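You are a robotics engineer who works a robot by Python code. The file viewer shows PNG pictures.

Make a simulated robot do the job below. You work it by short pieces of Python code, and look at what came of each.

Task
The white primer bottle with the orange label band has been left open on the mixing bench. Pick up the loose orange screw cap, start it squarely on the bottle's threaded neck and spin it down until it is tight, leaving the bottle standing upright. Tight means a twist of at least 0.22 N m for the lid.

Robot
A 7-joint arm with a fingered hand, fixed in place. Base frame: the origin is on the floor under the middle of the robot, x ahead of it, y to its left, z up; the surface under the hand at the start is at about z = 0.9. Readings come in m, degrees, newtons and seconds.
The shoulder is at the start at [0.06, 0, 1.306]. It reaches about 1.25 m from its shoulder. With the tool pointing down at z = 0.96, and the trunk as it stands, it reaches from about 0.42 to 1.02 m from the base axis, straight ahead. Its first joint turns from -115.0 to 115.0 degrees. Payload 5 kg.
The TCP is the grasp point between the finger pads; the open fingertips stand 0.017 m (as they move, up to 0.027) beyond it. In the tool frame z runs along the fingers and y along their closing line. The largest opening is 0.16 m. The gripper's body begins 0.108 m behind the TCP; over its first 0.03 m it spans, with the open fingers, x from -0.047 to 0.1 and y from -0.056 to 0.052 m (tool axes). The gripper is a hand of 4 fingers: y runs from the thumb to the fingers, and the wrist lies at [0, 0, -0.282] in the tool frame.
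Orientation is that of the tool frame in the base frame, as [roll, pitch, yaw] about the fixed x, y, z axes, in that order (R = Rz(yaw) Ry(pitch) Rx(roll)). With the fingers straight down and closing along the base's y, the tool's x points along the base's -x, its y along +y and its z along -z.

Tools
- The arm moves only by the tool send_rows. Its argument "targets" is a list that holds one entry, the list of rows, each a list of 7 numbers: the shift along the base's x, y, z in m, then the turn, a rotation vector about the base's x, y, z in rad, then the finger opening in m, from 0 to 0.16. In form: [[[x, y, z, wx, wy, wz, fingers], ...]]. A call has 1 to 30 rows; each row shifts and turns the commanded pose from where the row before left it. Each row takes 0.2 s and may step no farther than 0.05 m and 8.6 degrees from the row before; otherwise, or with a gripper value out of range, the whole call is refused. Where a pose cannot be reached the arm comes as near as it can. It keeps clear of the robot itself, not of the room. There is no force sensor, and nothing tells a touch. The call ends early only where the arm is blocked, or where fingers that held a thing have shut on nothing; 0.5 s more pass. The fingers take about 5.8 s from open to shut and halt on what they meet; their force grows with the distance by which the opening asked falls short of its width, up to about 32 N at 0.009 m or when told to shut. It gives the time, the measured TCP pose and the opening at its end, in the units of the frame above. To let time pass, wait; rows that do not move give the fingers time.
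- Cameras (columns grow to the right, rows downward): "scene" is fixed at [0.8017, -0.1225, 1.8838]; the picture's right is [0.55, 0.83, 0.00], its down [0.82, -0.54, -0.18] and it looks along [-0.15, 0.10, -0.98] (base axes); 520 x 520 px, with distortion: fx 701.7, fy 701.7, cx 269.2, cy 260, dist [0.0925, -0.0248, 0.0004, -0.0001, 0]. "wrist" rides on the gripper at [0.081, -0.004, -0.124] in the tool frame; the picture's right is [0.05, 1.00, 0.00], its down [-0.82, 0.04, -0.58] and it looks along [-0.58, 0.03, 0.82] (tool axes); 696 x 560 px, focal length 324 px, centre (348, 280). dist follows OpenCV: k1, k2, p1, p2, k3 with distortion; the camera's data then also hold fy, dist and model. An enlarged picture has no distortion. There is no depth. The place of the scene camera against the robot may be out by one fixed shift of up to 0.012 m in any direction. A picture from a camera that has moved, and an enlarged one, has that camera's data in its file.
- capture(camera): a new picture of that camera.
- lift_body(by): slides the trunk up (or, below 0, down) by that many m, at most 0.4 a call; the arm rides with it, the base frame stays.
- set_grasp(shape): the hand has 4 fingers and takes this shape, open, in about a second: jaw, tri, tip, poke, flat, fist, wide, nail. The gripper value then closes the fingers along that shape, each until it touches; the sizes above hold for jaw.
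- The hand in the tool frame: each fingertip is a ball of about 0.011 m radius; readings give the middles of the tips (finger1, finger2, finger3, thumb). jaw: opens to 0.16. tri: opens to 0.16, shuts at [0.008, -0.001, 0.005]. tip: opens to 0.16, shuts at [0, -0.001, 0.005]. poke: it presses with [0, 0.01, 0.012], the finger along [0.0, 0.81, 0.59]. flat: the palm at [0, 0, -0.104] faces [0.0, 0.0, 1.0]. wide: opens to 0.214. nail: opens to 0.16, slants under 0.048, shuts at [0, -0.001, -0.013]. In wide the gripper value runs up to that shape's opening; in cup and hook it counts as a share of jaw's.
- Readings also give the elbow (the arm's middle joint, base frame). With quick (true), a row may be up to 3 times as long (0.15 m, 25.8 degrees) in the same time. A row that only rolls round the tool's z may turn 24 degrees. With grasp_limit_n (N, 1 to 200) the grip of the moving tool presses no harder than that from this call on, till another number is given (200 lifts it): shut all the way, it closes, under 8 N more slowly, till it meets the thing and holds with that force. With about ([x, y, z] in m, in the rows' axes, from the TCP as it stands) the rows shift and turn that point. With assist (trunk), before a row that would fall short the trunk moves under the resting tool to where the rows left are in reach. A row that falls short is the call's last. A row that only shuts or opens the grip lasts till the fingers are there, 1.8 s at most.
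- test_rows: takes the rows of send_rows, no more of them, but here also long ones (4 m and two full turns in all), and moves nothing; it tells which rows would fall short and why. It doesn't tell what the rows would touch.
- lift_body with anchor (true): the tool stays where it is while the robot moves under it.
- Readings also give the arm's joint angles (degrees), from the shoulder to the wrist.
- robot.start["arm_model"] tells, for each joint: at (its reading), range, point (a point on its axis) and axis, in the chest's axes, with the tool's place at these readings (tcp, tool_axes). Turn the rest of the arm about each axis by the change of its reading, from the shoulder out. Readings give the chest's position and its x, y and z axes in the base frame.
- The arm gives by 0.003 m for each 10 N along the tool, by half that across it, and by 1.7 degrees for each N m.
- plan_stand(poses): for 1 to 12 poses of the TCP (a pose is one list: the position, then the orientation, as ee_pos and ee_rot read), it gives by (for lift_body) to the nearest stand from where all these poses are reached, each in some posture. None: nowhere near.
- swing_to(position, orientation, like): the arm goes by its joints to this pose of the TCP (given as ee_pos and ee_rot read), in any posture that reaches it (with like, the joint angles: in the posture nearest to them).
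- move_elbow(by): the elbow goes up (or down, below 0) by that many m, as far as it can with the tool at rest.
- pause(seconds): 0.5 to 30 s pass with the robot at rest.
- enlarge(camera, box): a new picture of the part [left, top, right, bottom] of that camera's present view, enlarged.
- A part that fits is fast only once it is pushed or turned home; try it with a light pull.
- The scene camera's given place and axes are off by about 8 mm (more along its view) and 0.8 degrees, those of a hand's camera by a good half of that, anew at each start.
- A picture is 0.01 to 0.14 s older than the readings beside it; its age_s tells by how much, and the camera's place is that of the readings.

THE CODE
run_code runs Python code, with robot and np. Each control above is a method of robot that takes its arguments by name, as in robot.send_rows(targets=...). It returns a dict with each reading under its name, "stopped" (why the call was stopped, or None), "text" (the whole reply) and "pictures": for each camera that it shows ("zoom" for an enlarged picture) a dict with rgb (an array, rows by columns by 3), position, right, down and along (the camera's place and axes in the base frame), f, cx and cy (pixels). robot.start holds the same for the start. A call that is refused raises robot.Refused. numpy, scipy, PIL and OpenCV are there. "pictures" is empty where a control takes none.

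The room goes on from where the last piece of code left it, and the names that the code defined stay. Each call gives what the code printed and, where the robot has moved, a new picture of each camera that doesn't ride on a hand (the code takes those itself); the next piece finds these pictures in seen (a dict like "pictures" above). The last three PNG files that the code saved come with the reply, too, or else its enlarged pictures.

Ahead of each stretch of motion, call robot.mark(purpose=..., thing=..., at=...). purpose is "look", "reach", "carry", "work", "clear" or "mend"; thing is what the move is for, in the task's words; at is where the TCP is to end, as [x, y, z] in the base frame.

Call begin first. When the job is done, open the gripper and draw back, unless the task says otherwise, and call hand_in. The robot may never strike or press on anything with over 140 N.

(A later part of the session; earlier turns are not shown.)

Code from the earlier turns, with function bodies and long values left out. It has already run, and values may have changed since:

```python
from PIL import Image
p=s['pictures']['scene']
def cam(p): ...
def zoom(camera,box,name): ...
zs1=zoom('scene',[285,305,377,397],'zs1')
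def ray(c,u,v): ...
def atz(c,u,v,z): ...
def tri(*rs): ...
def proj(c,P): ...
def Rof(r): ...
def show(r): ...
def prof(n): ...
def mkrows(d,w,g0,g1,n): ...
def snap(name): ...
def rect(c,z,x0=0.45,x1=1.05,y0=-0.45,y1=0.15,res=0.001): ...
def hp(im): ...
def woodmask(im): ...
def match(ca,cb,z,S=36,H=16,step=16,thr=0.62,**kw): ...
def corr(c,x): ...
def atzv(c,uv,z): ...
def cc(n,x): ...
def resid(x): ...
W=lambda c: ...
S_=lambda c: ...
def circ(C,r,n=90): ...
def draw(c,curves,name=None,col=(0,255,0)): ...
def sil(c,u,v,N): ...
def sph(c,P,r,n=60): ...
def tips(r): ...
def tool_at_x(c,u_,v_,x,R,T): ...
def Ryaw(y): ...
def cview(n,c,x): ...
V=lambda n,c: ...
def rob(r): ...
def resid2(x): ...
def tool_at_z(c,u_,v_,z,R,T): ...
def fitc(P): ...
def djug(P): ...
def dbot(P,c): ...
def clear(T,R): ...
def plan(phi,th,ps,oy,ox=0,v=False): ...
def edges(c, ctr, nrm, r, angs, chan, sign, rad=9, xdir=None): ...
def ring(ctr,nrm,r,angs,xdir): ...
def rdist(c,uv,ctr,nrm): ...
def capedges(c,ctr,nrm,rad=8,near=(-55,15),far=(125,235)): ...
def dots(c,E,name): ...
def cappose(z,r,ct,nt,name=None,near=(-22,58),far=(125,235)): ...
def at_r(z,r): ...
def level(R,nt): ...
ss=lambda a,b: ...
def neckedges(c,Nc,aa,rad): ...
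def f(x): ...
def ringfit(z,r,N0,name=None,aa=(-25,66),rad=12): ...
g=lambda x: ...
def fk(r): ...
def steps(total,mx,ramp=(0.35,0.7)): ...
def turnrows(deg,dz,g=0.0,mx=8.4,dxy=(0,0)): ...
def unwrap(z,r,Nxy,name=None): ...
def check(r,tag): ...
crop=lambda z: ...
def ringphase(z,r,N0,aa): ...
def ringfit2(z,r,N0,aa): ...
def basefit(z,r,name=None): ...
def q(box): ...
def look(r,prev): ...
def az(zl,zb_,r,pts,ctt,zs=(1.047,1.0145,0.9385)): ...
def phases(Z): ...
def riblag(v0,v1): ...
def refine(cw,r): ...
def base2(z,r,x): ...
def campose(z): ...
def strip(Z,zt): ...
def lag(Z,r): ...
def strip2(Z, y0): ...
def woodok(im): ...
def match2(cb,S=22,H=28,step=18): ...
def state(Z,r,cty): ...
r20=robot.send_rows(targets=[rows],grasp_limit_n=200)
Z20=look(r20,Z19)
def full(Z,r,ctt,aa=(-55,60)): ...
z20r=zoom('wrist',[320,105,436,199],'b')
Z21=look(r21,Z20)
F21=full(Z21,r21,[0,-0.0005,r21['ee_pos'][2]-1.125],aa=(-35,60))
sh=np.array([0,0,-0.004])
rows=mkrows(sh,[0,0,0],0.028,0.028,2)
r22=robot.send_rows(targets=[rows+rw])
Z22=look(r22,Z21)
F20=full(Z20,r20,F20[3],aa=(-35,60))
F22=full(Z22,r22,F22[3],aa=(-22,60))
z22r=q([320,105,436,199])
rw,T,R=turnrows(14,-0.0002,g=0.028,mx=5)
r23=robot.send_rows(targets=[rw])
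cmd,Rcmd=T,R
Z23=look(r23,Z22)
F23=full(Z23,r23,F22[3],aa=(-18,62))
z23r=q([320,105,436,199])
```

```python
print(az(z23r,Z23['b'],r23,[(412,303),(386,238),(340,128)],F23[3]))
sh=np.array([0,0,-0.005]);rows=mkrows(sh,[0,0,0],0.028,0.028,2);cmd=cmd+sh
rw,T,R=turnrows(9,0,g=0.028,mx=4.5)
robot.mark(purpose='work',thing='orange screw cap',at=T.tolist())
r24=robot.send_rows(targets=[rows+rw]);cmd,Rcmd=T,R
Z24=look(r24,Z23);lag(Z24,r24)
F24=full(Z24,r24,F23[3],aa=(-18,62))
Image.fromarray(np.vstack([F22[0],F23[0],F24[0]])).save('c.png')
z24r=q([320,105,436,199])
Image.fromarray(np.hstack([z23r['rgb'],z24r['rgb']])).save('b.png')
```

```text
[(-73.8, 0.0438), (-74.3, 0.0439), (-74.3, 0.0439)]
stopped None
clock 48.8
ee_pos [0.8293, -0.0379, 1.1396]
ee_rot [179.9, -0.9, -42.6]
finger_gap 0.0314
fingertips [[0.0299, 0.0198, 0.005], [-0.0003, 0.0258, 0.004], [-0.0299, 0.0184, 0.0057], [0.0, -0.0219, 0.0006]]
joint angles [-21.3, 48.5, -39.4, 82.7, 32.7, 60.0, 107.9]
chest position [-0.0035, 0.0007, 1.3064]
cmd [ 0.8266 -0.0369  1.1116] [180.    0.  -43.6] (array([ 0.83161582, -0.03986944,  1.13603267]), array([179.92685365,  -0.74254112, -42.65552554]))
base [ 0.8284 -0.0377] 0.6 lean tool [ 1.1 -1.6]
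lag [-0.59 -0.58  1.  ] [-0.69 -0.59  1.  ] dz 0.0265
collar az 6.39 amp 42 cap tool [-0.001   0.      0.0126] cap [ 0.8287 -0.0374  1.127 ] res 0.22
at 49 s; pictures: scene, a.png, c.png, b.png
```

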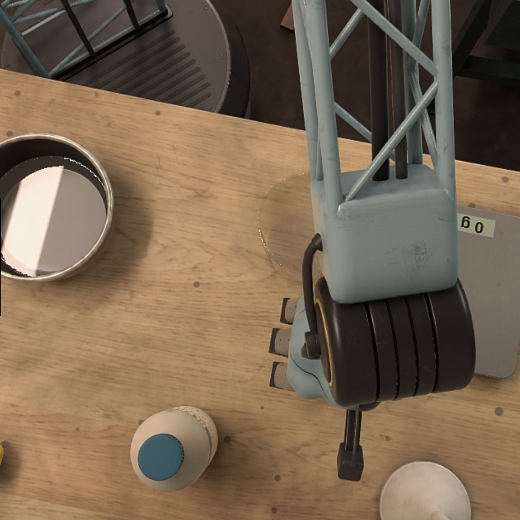

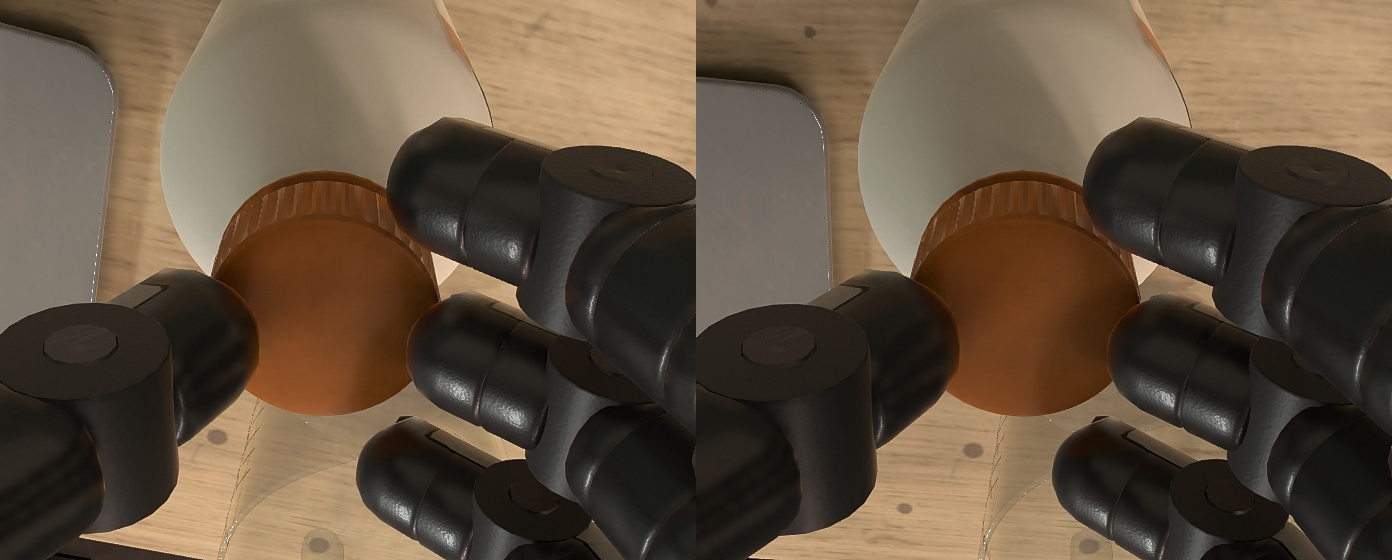

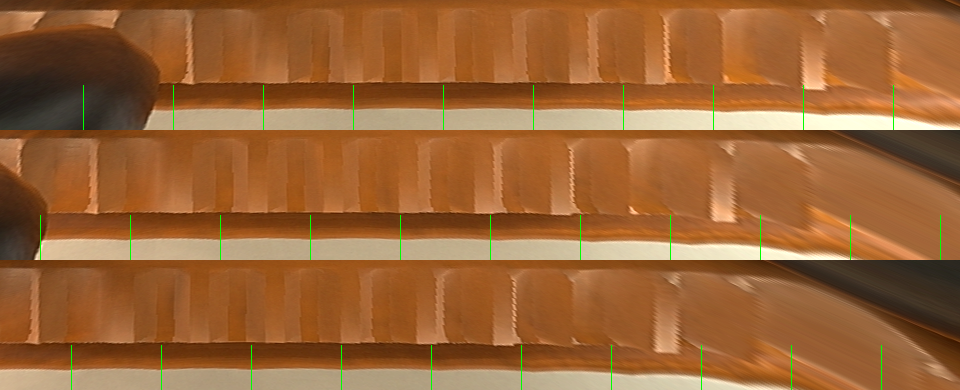

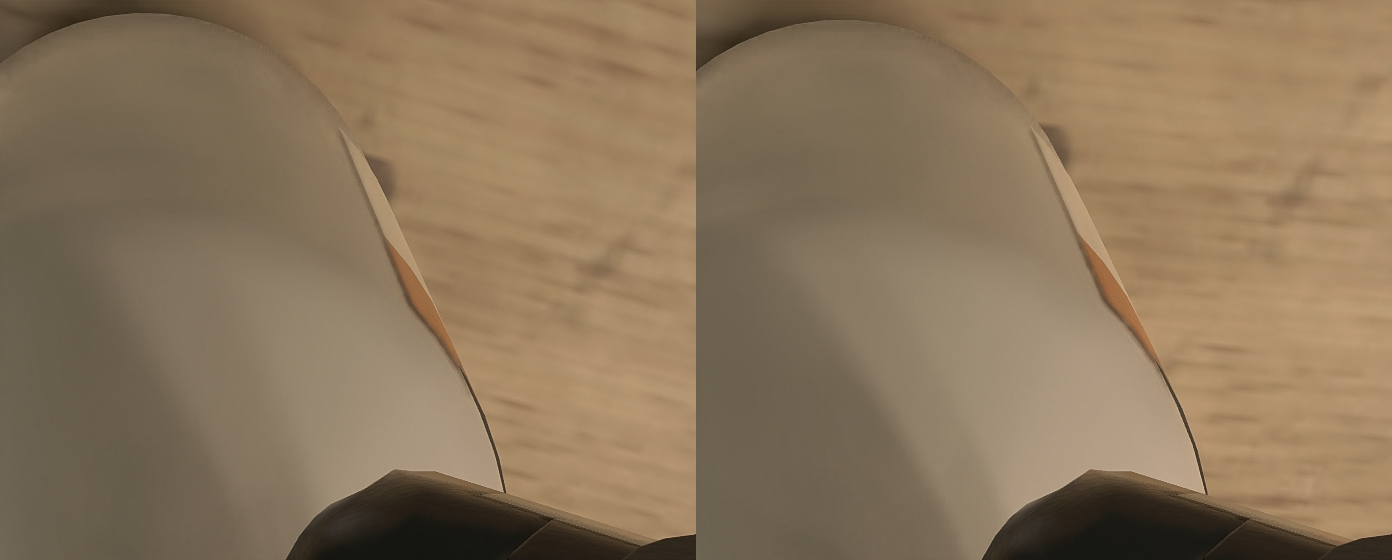

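```python
tgt=cmd.copy();tgt[2]=1.1345
sh=tgt-cmd+[0.0015,-0.0005,0];rows=mkrows(sh,[0,0,0],0.028,0.028,5);cmd=cmd+sh
rw,T,R=turnrows(-11,0,g=0.028,mx=5.5)
robot.mark(purpose='mend',thing='white primer bottle',at=T.tolist())
r25=robot.send_rows(targets=[rows+rw]);cmd,Rcmd=T,R
Z25=look(r25,Z24);lag(Z25,r25)
F25=full(Z25,r25,F24[3]+[0,0,0.001],aa=(-18,62))
Image.fromarray(np.vstack([F23[0],F24[0],F25[0]])).save('c.png')
z25r=q([320,105,436,199])
Image.fromarray(np.hstack([z24r['rgb'],z25r['rgb']])).save('b.png')
```

```text
stopped None
clock 51.1
ee_pos [0.8285, -0.0391, 1.141]
ee_rot [179.7, -0.2, -32.7]
finger_gap 0.0286
fingertips [[0.0294, 0.0232, 0.0065], [-0.0009, 0.0241, 0.0052], [-0.0299, 0.0237, 0.0067], [-0.0004, -0.0243, 0.003]]
joint angles [-20.0, 47.5, -37.2, 82.5, 30.3, 60.4, 99.4]
chest position [0.0004, 0.0011, 1.3047]
cmd [ 0.8283 -0.0376  1.1345] [180.    0.  -32.6] (array([ 0.82852829, -0.0401482 ,  1.14086758]), array([ 1.79537163e+02, -8.39796875e-02, -3.27104774e+01]))
base [ 0.8284 -0.0391] 4.6 lean tool [ 0.1 -1.2]
lag [-0.43  0.14 -0.01] [-0.36 -0.01 -0.1 ] dz 0.0067
collar az 0.73 amp 89 cap tool [-0.0033 -0.0016  0.021 ] cap [ 0.8266 -0.0361  1.1199] res 1.04
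at 51 s; pictures: scene, a.png, c.png, b.png
```

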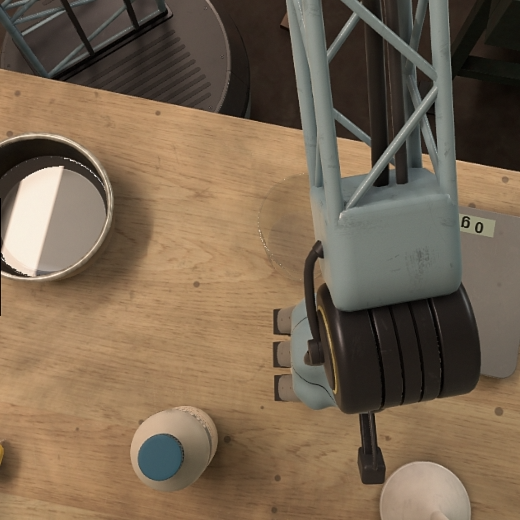

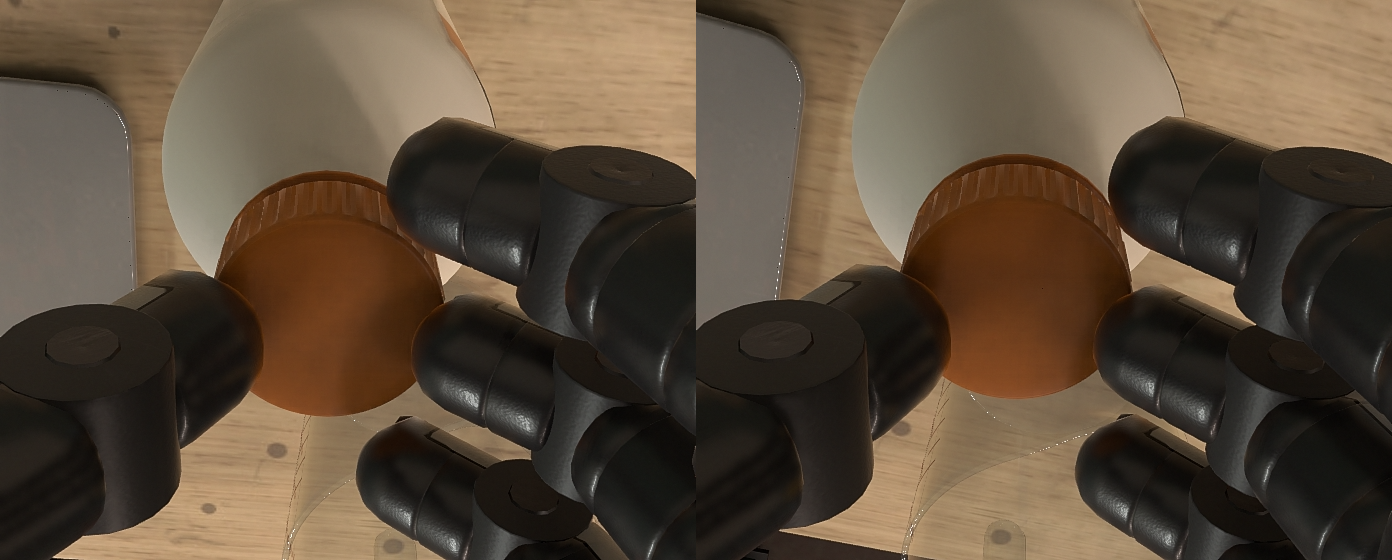

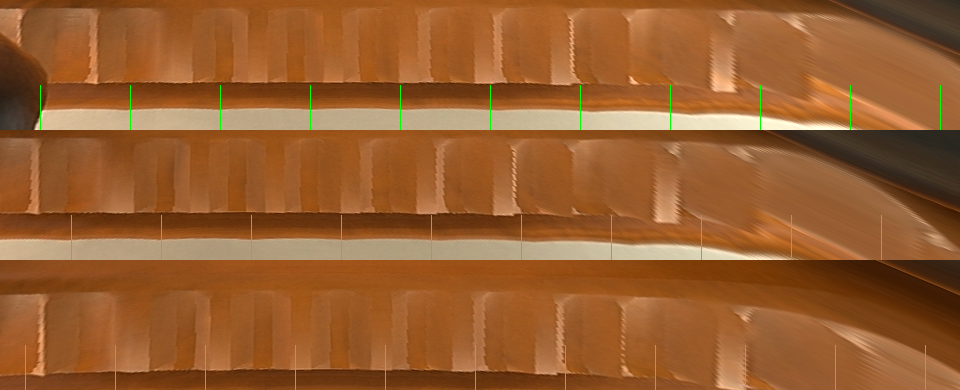

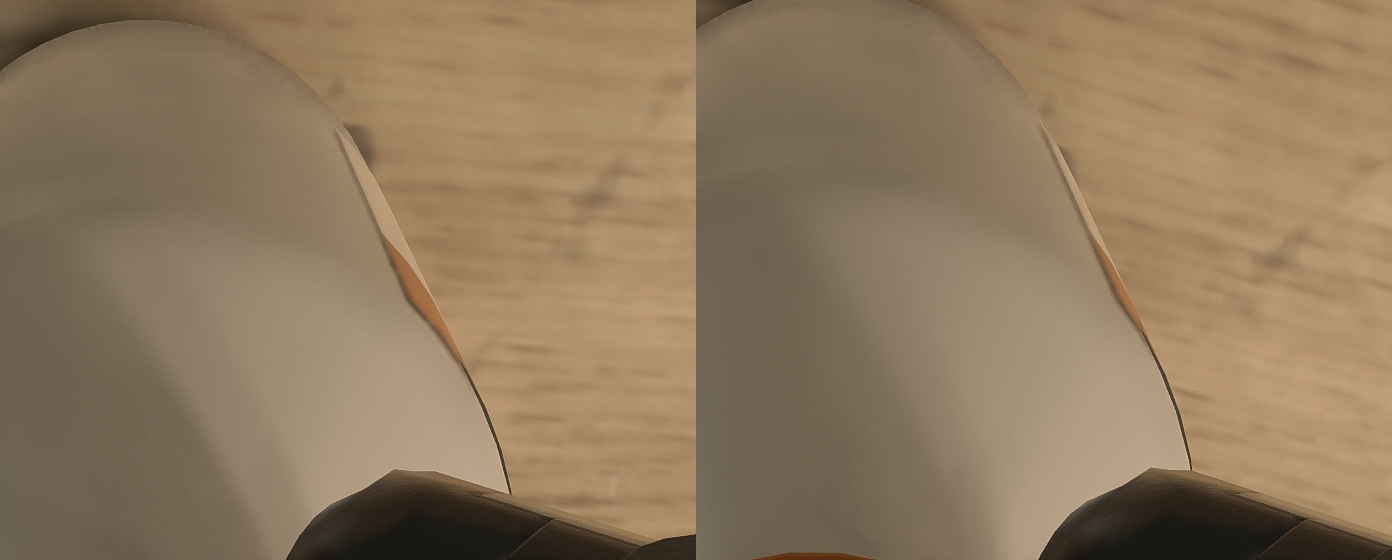

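```python
F25=full(Z25,r25,[-0.0005,-0.0015,0.017],aa=(-18,62))
F25=full(Z25,r25,F25[3],aa=(-18,62))
Image.fromarray(np.vstack([F23[0],F24[0],F25[0]])).save('c.png')
def sh_(Fa,Fb,lo,hi):
    ga=np.abs(np.gradient(Fa[1]));gb=np.abs(np.gradient(Fb[1]));ks=np.arange(lo,hi)
    return ks[np.argmax([np.corrcoef(ga[130:540],gb[130+k:540+k])[0,1] for k in ks])]/8
print('ribs',sh_(F24,F25,10,80),'collar',(F25[2]-F24[2])%11.25)
print('ribs',sh_(F24,F23,25,90),'collar',(F23[2]-F24[2])%11.25)
print(az(z25r,Z25['b'],r25,[(420,298),(396,232),(345,122)],F25[3]))
```

```text
collar az 9.87 amp 43 cap tool [ 0.0012 -0.0016  0.0152] cap [ 0.8304 -0.0385  1.1258] res 0.22
collar az 9.87 amp 43 cap tool [ 0.0012 -0.0016  0.0152] cap [ 0.8304 -0.0384  1.1258] res 0.22
ribs 3.75 collar 3.4706845600753713
ribs 7.25 collar 7.386693639931222
[(-76.8, 0.0434), (-77.4, 0.0439), (-76.8, 0.0437)]
at 51 s; pictures: c.png
```

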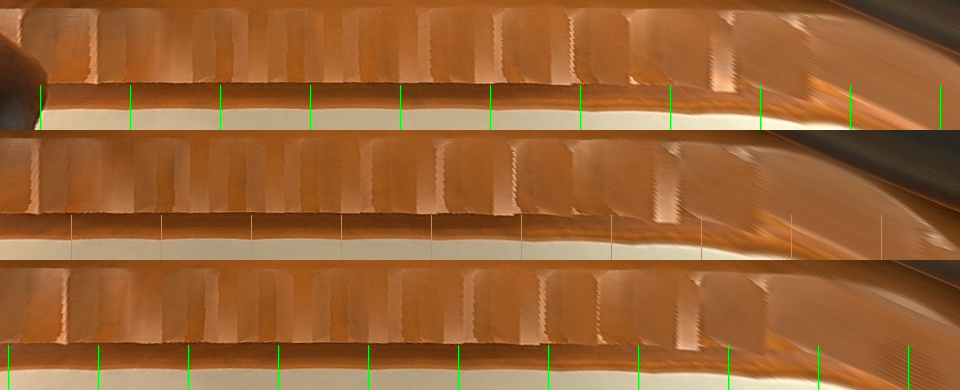

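```python
tgt=np.array([0.70,-0.06,1.27]);n=12;t=np.linspace(0,1,n+1);sz=np.diff(ss(0,0.8));sl=np.diff(ss(0.25,1));d=tgt-cmd
rows=[[d[0]*sl[i],d[1]*sl[i],d[2]*sz[i],0,0,0,0.028+0.0055*i] for i in range(n)]
robot.mark(purpose='clear',thing='orange screw cap',at=tgt.tolist())
r26=robot.send_rows(targets=[np.array(rows).tolist()]);show(r26);cmd=tgt
ze=zoom('scene',[285,305,377,397],'ze')
Image.fromarray(np.hstack([zs1['rgb'],ze['rgb']])).save('a.png')
pe=robot.capture(camera='scene')['pictures']['scene']
Image.fromarray(np.hstack([p['rgb'],pe['rgb']])).save('b.png')
```

```text
stopped None
clock 54.0
ee_pos [0.7008, -0.0617, 1.2728]
ee_rot [179.9, -0.1, -32.6]
finger_gap 0.0818
fingertips [[0.0302, 0.0517, 0.0063], [-0.0007, 0.0522, 0.0055], [-0.0303, 0.0519, 0.0051], [-0.0005, -0.0541, 0.0032]]
joint angles [-28.2, 27.8, -44.8, 99.0, 21.6, 62.2, 99.0]
chest position [0.0005, 0.0013, 1.3058]
ze {'position': array([ 0.8017, -0.1225,  1.8838]), 'right': array([0.5508, 0.8346, 0.    ]), 'down': array([ 0.8214, -0.5421, -0.1772]), 'along': array([-0.1479,  0.0976, -0.9842]), 'f': 3974.1, 'cx': -89.3, 'cy': -253.6, 'age_s': 0.026} (520, 520, 3)
at 54 s; pictures: scene, ze.png, a.png, b.png
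```

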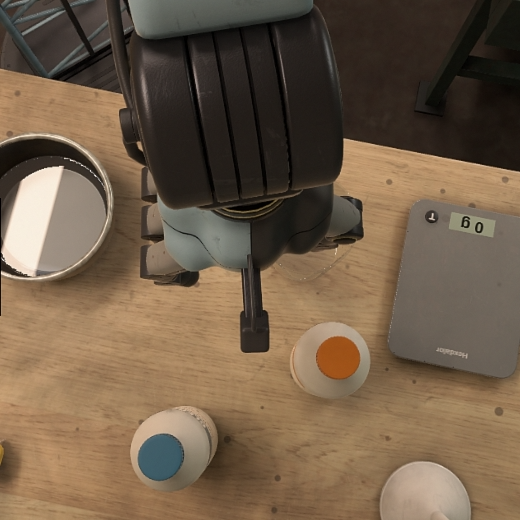

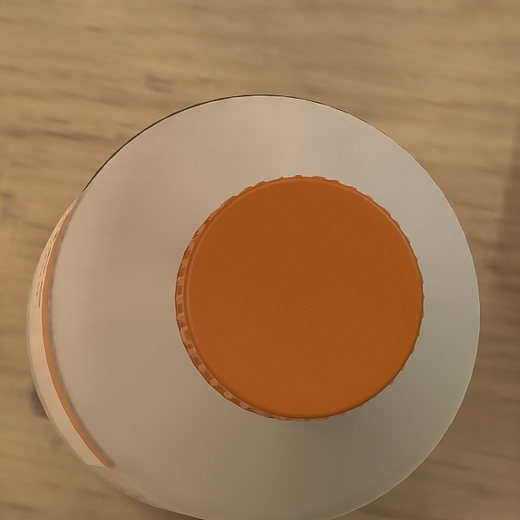

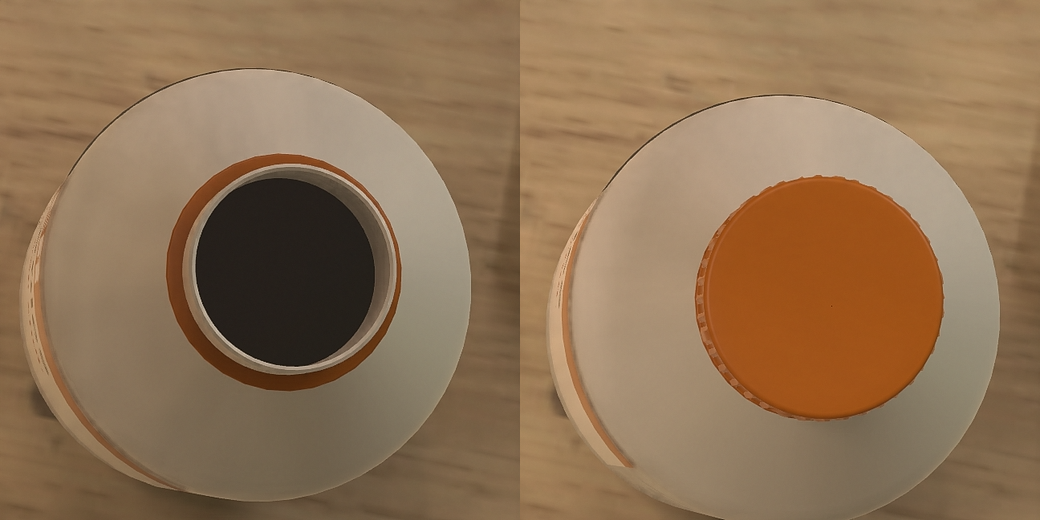

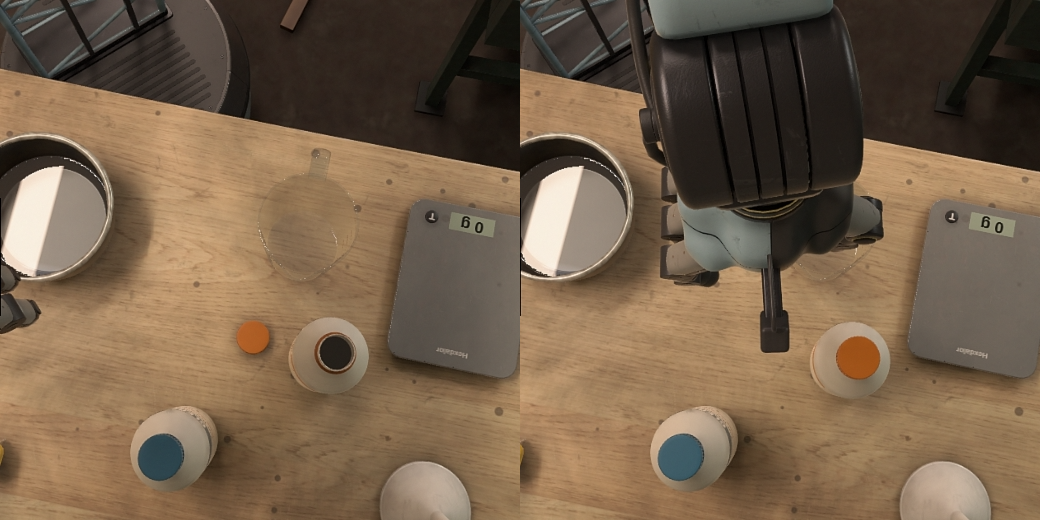

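Request:
hand_in()

```text
Handed in.
```

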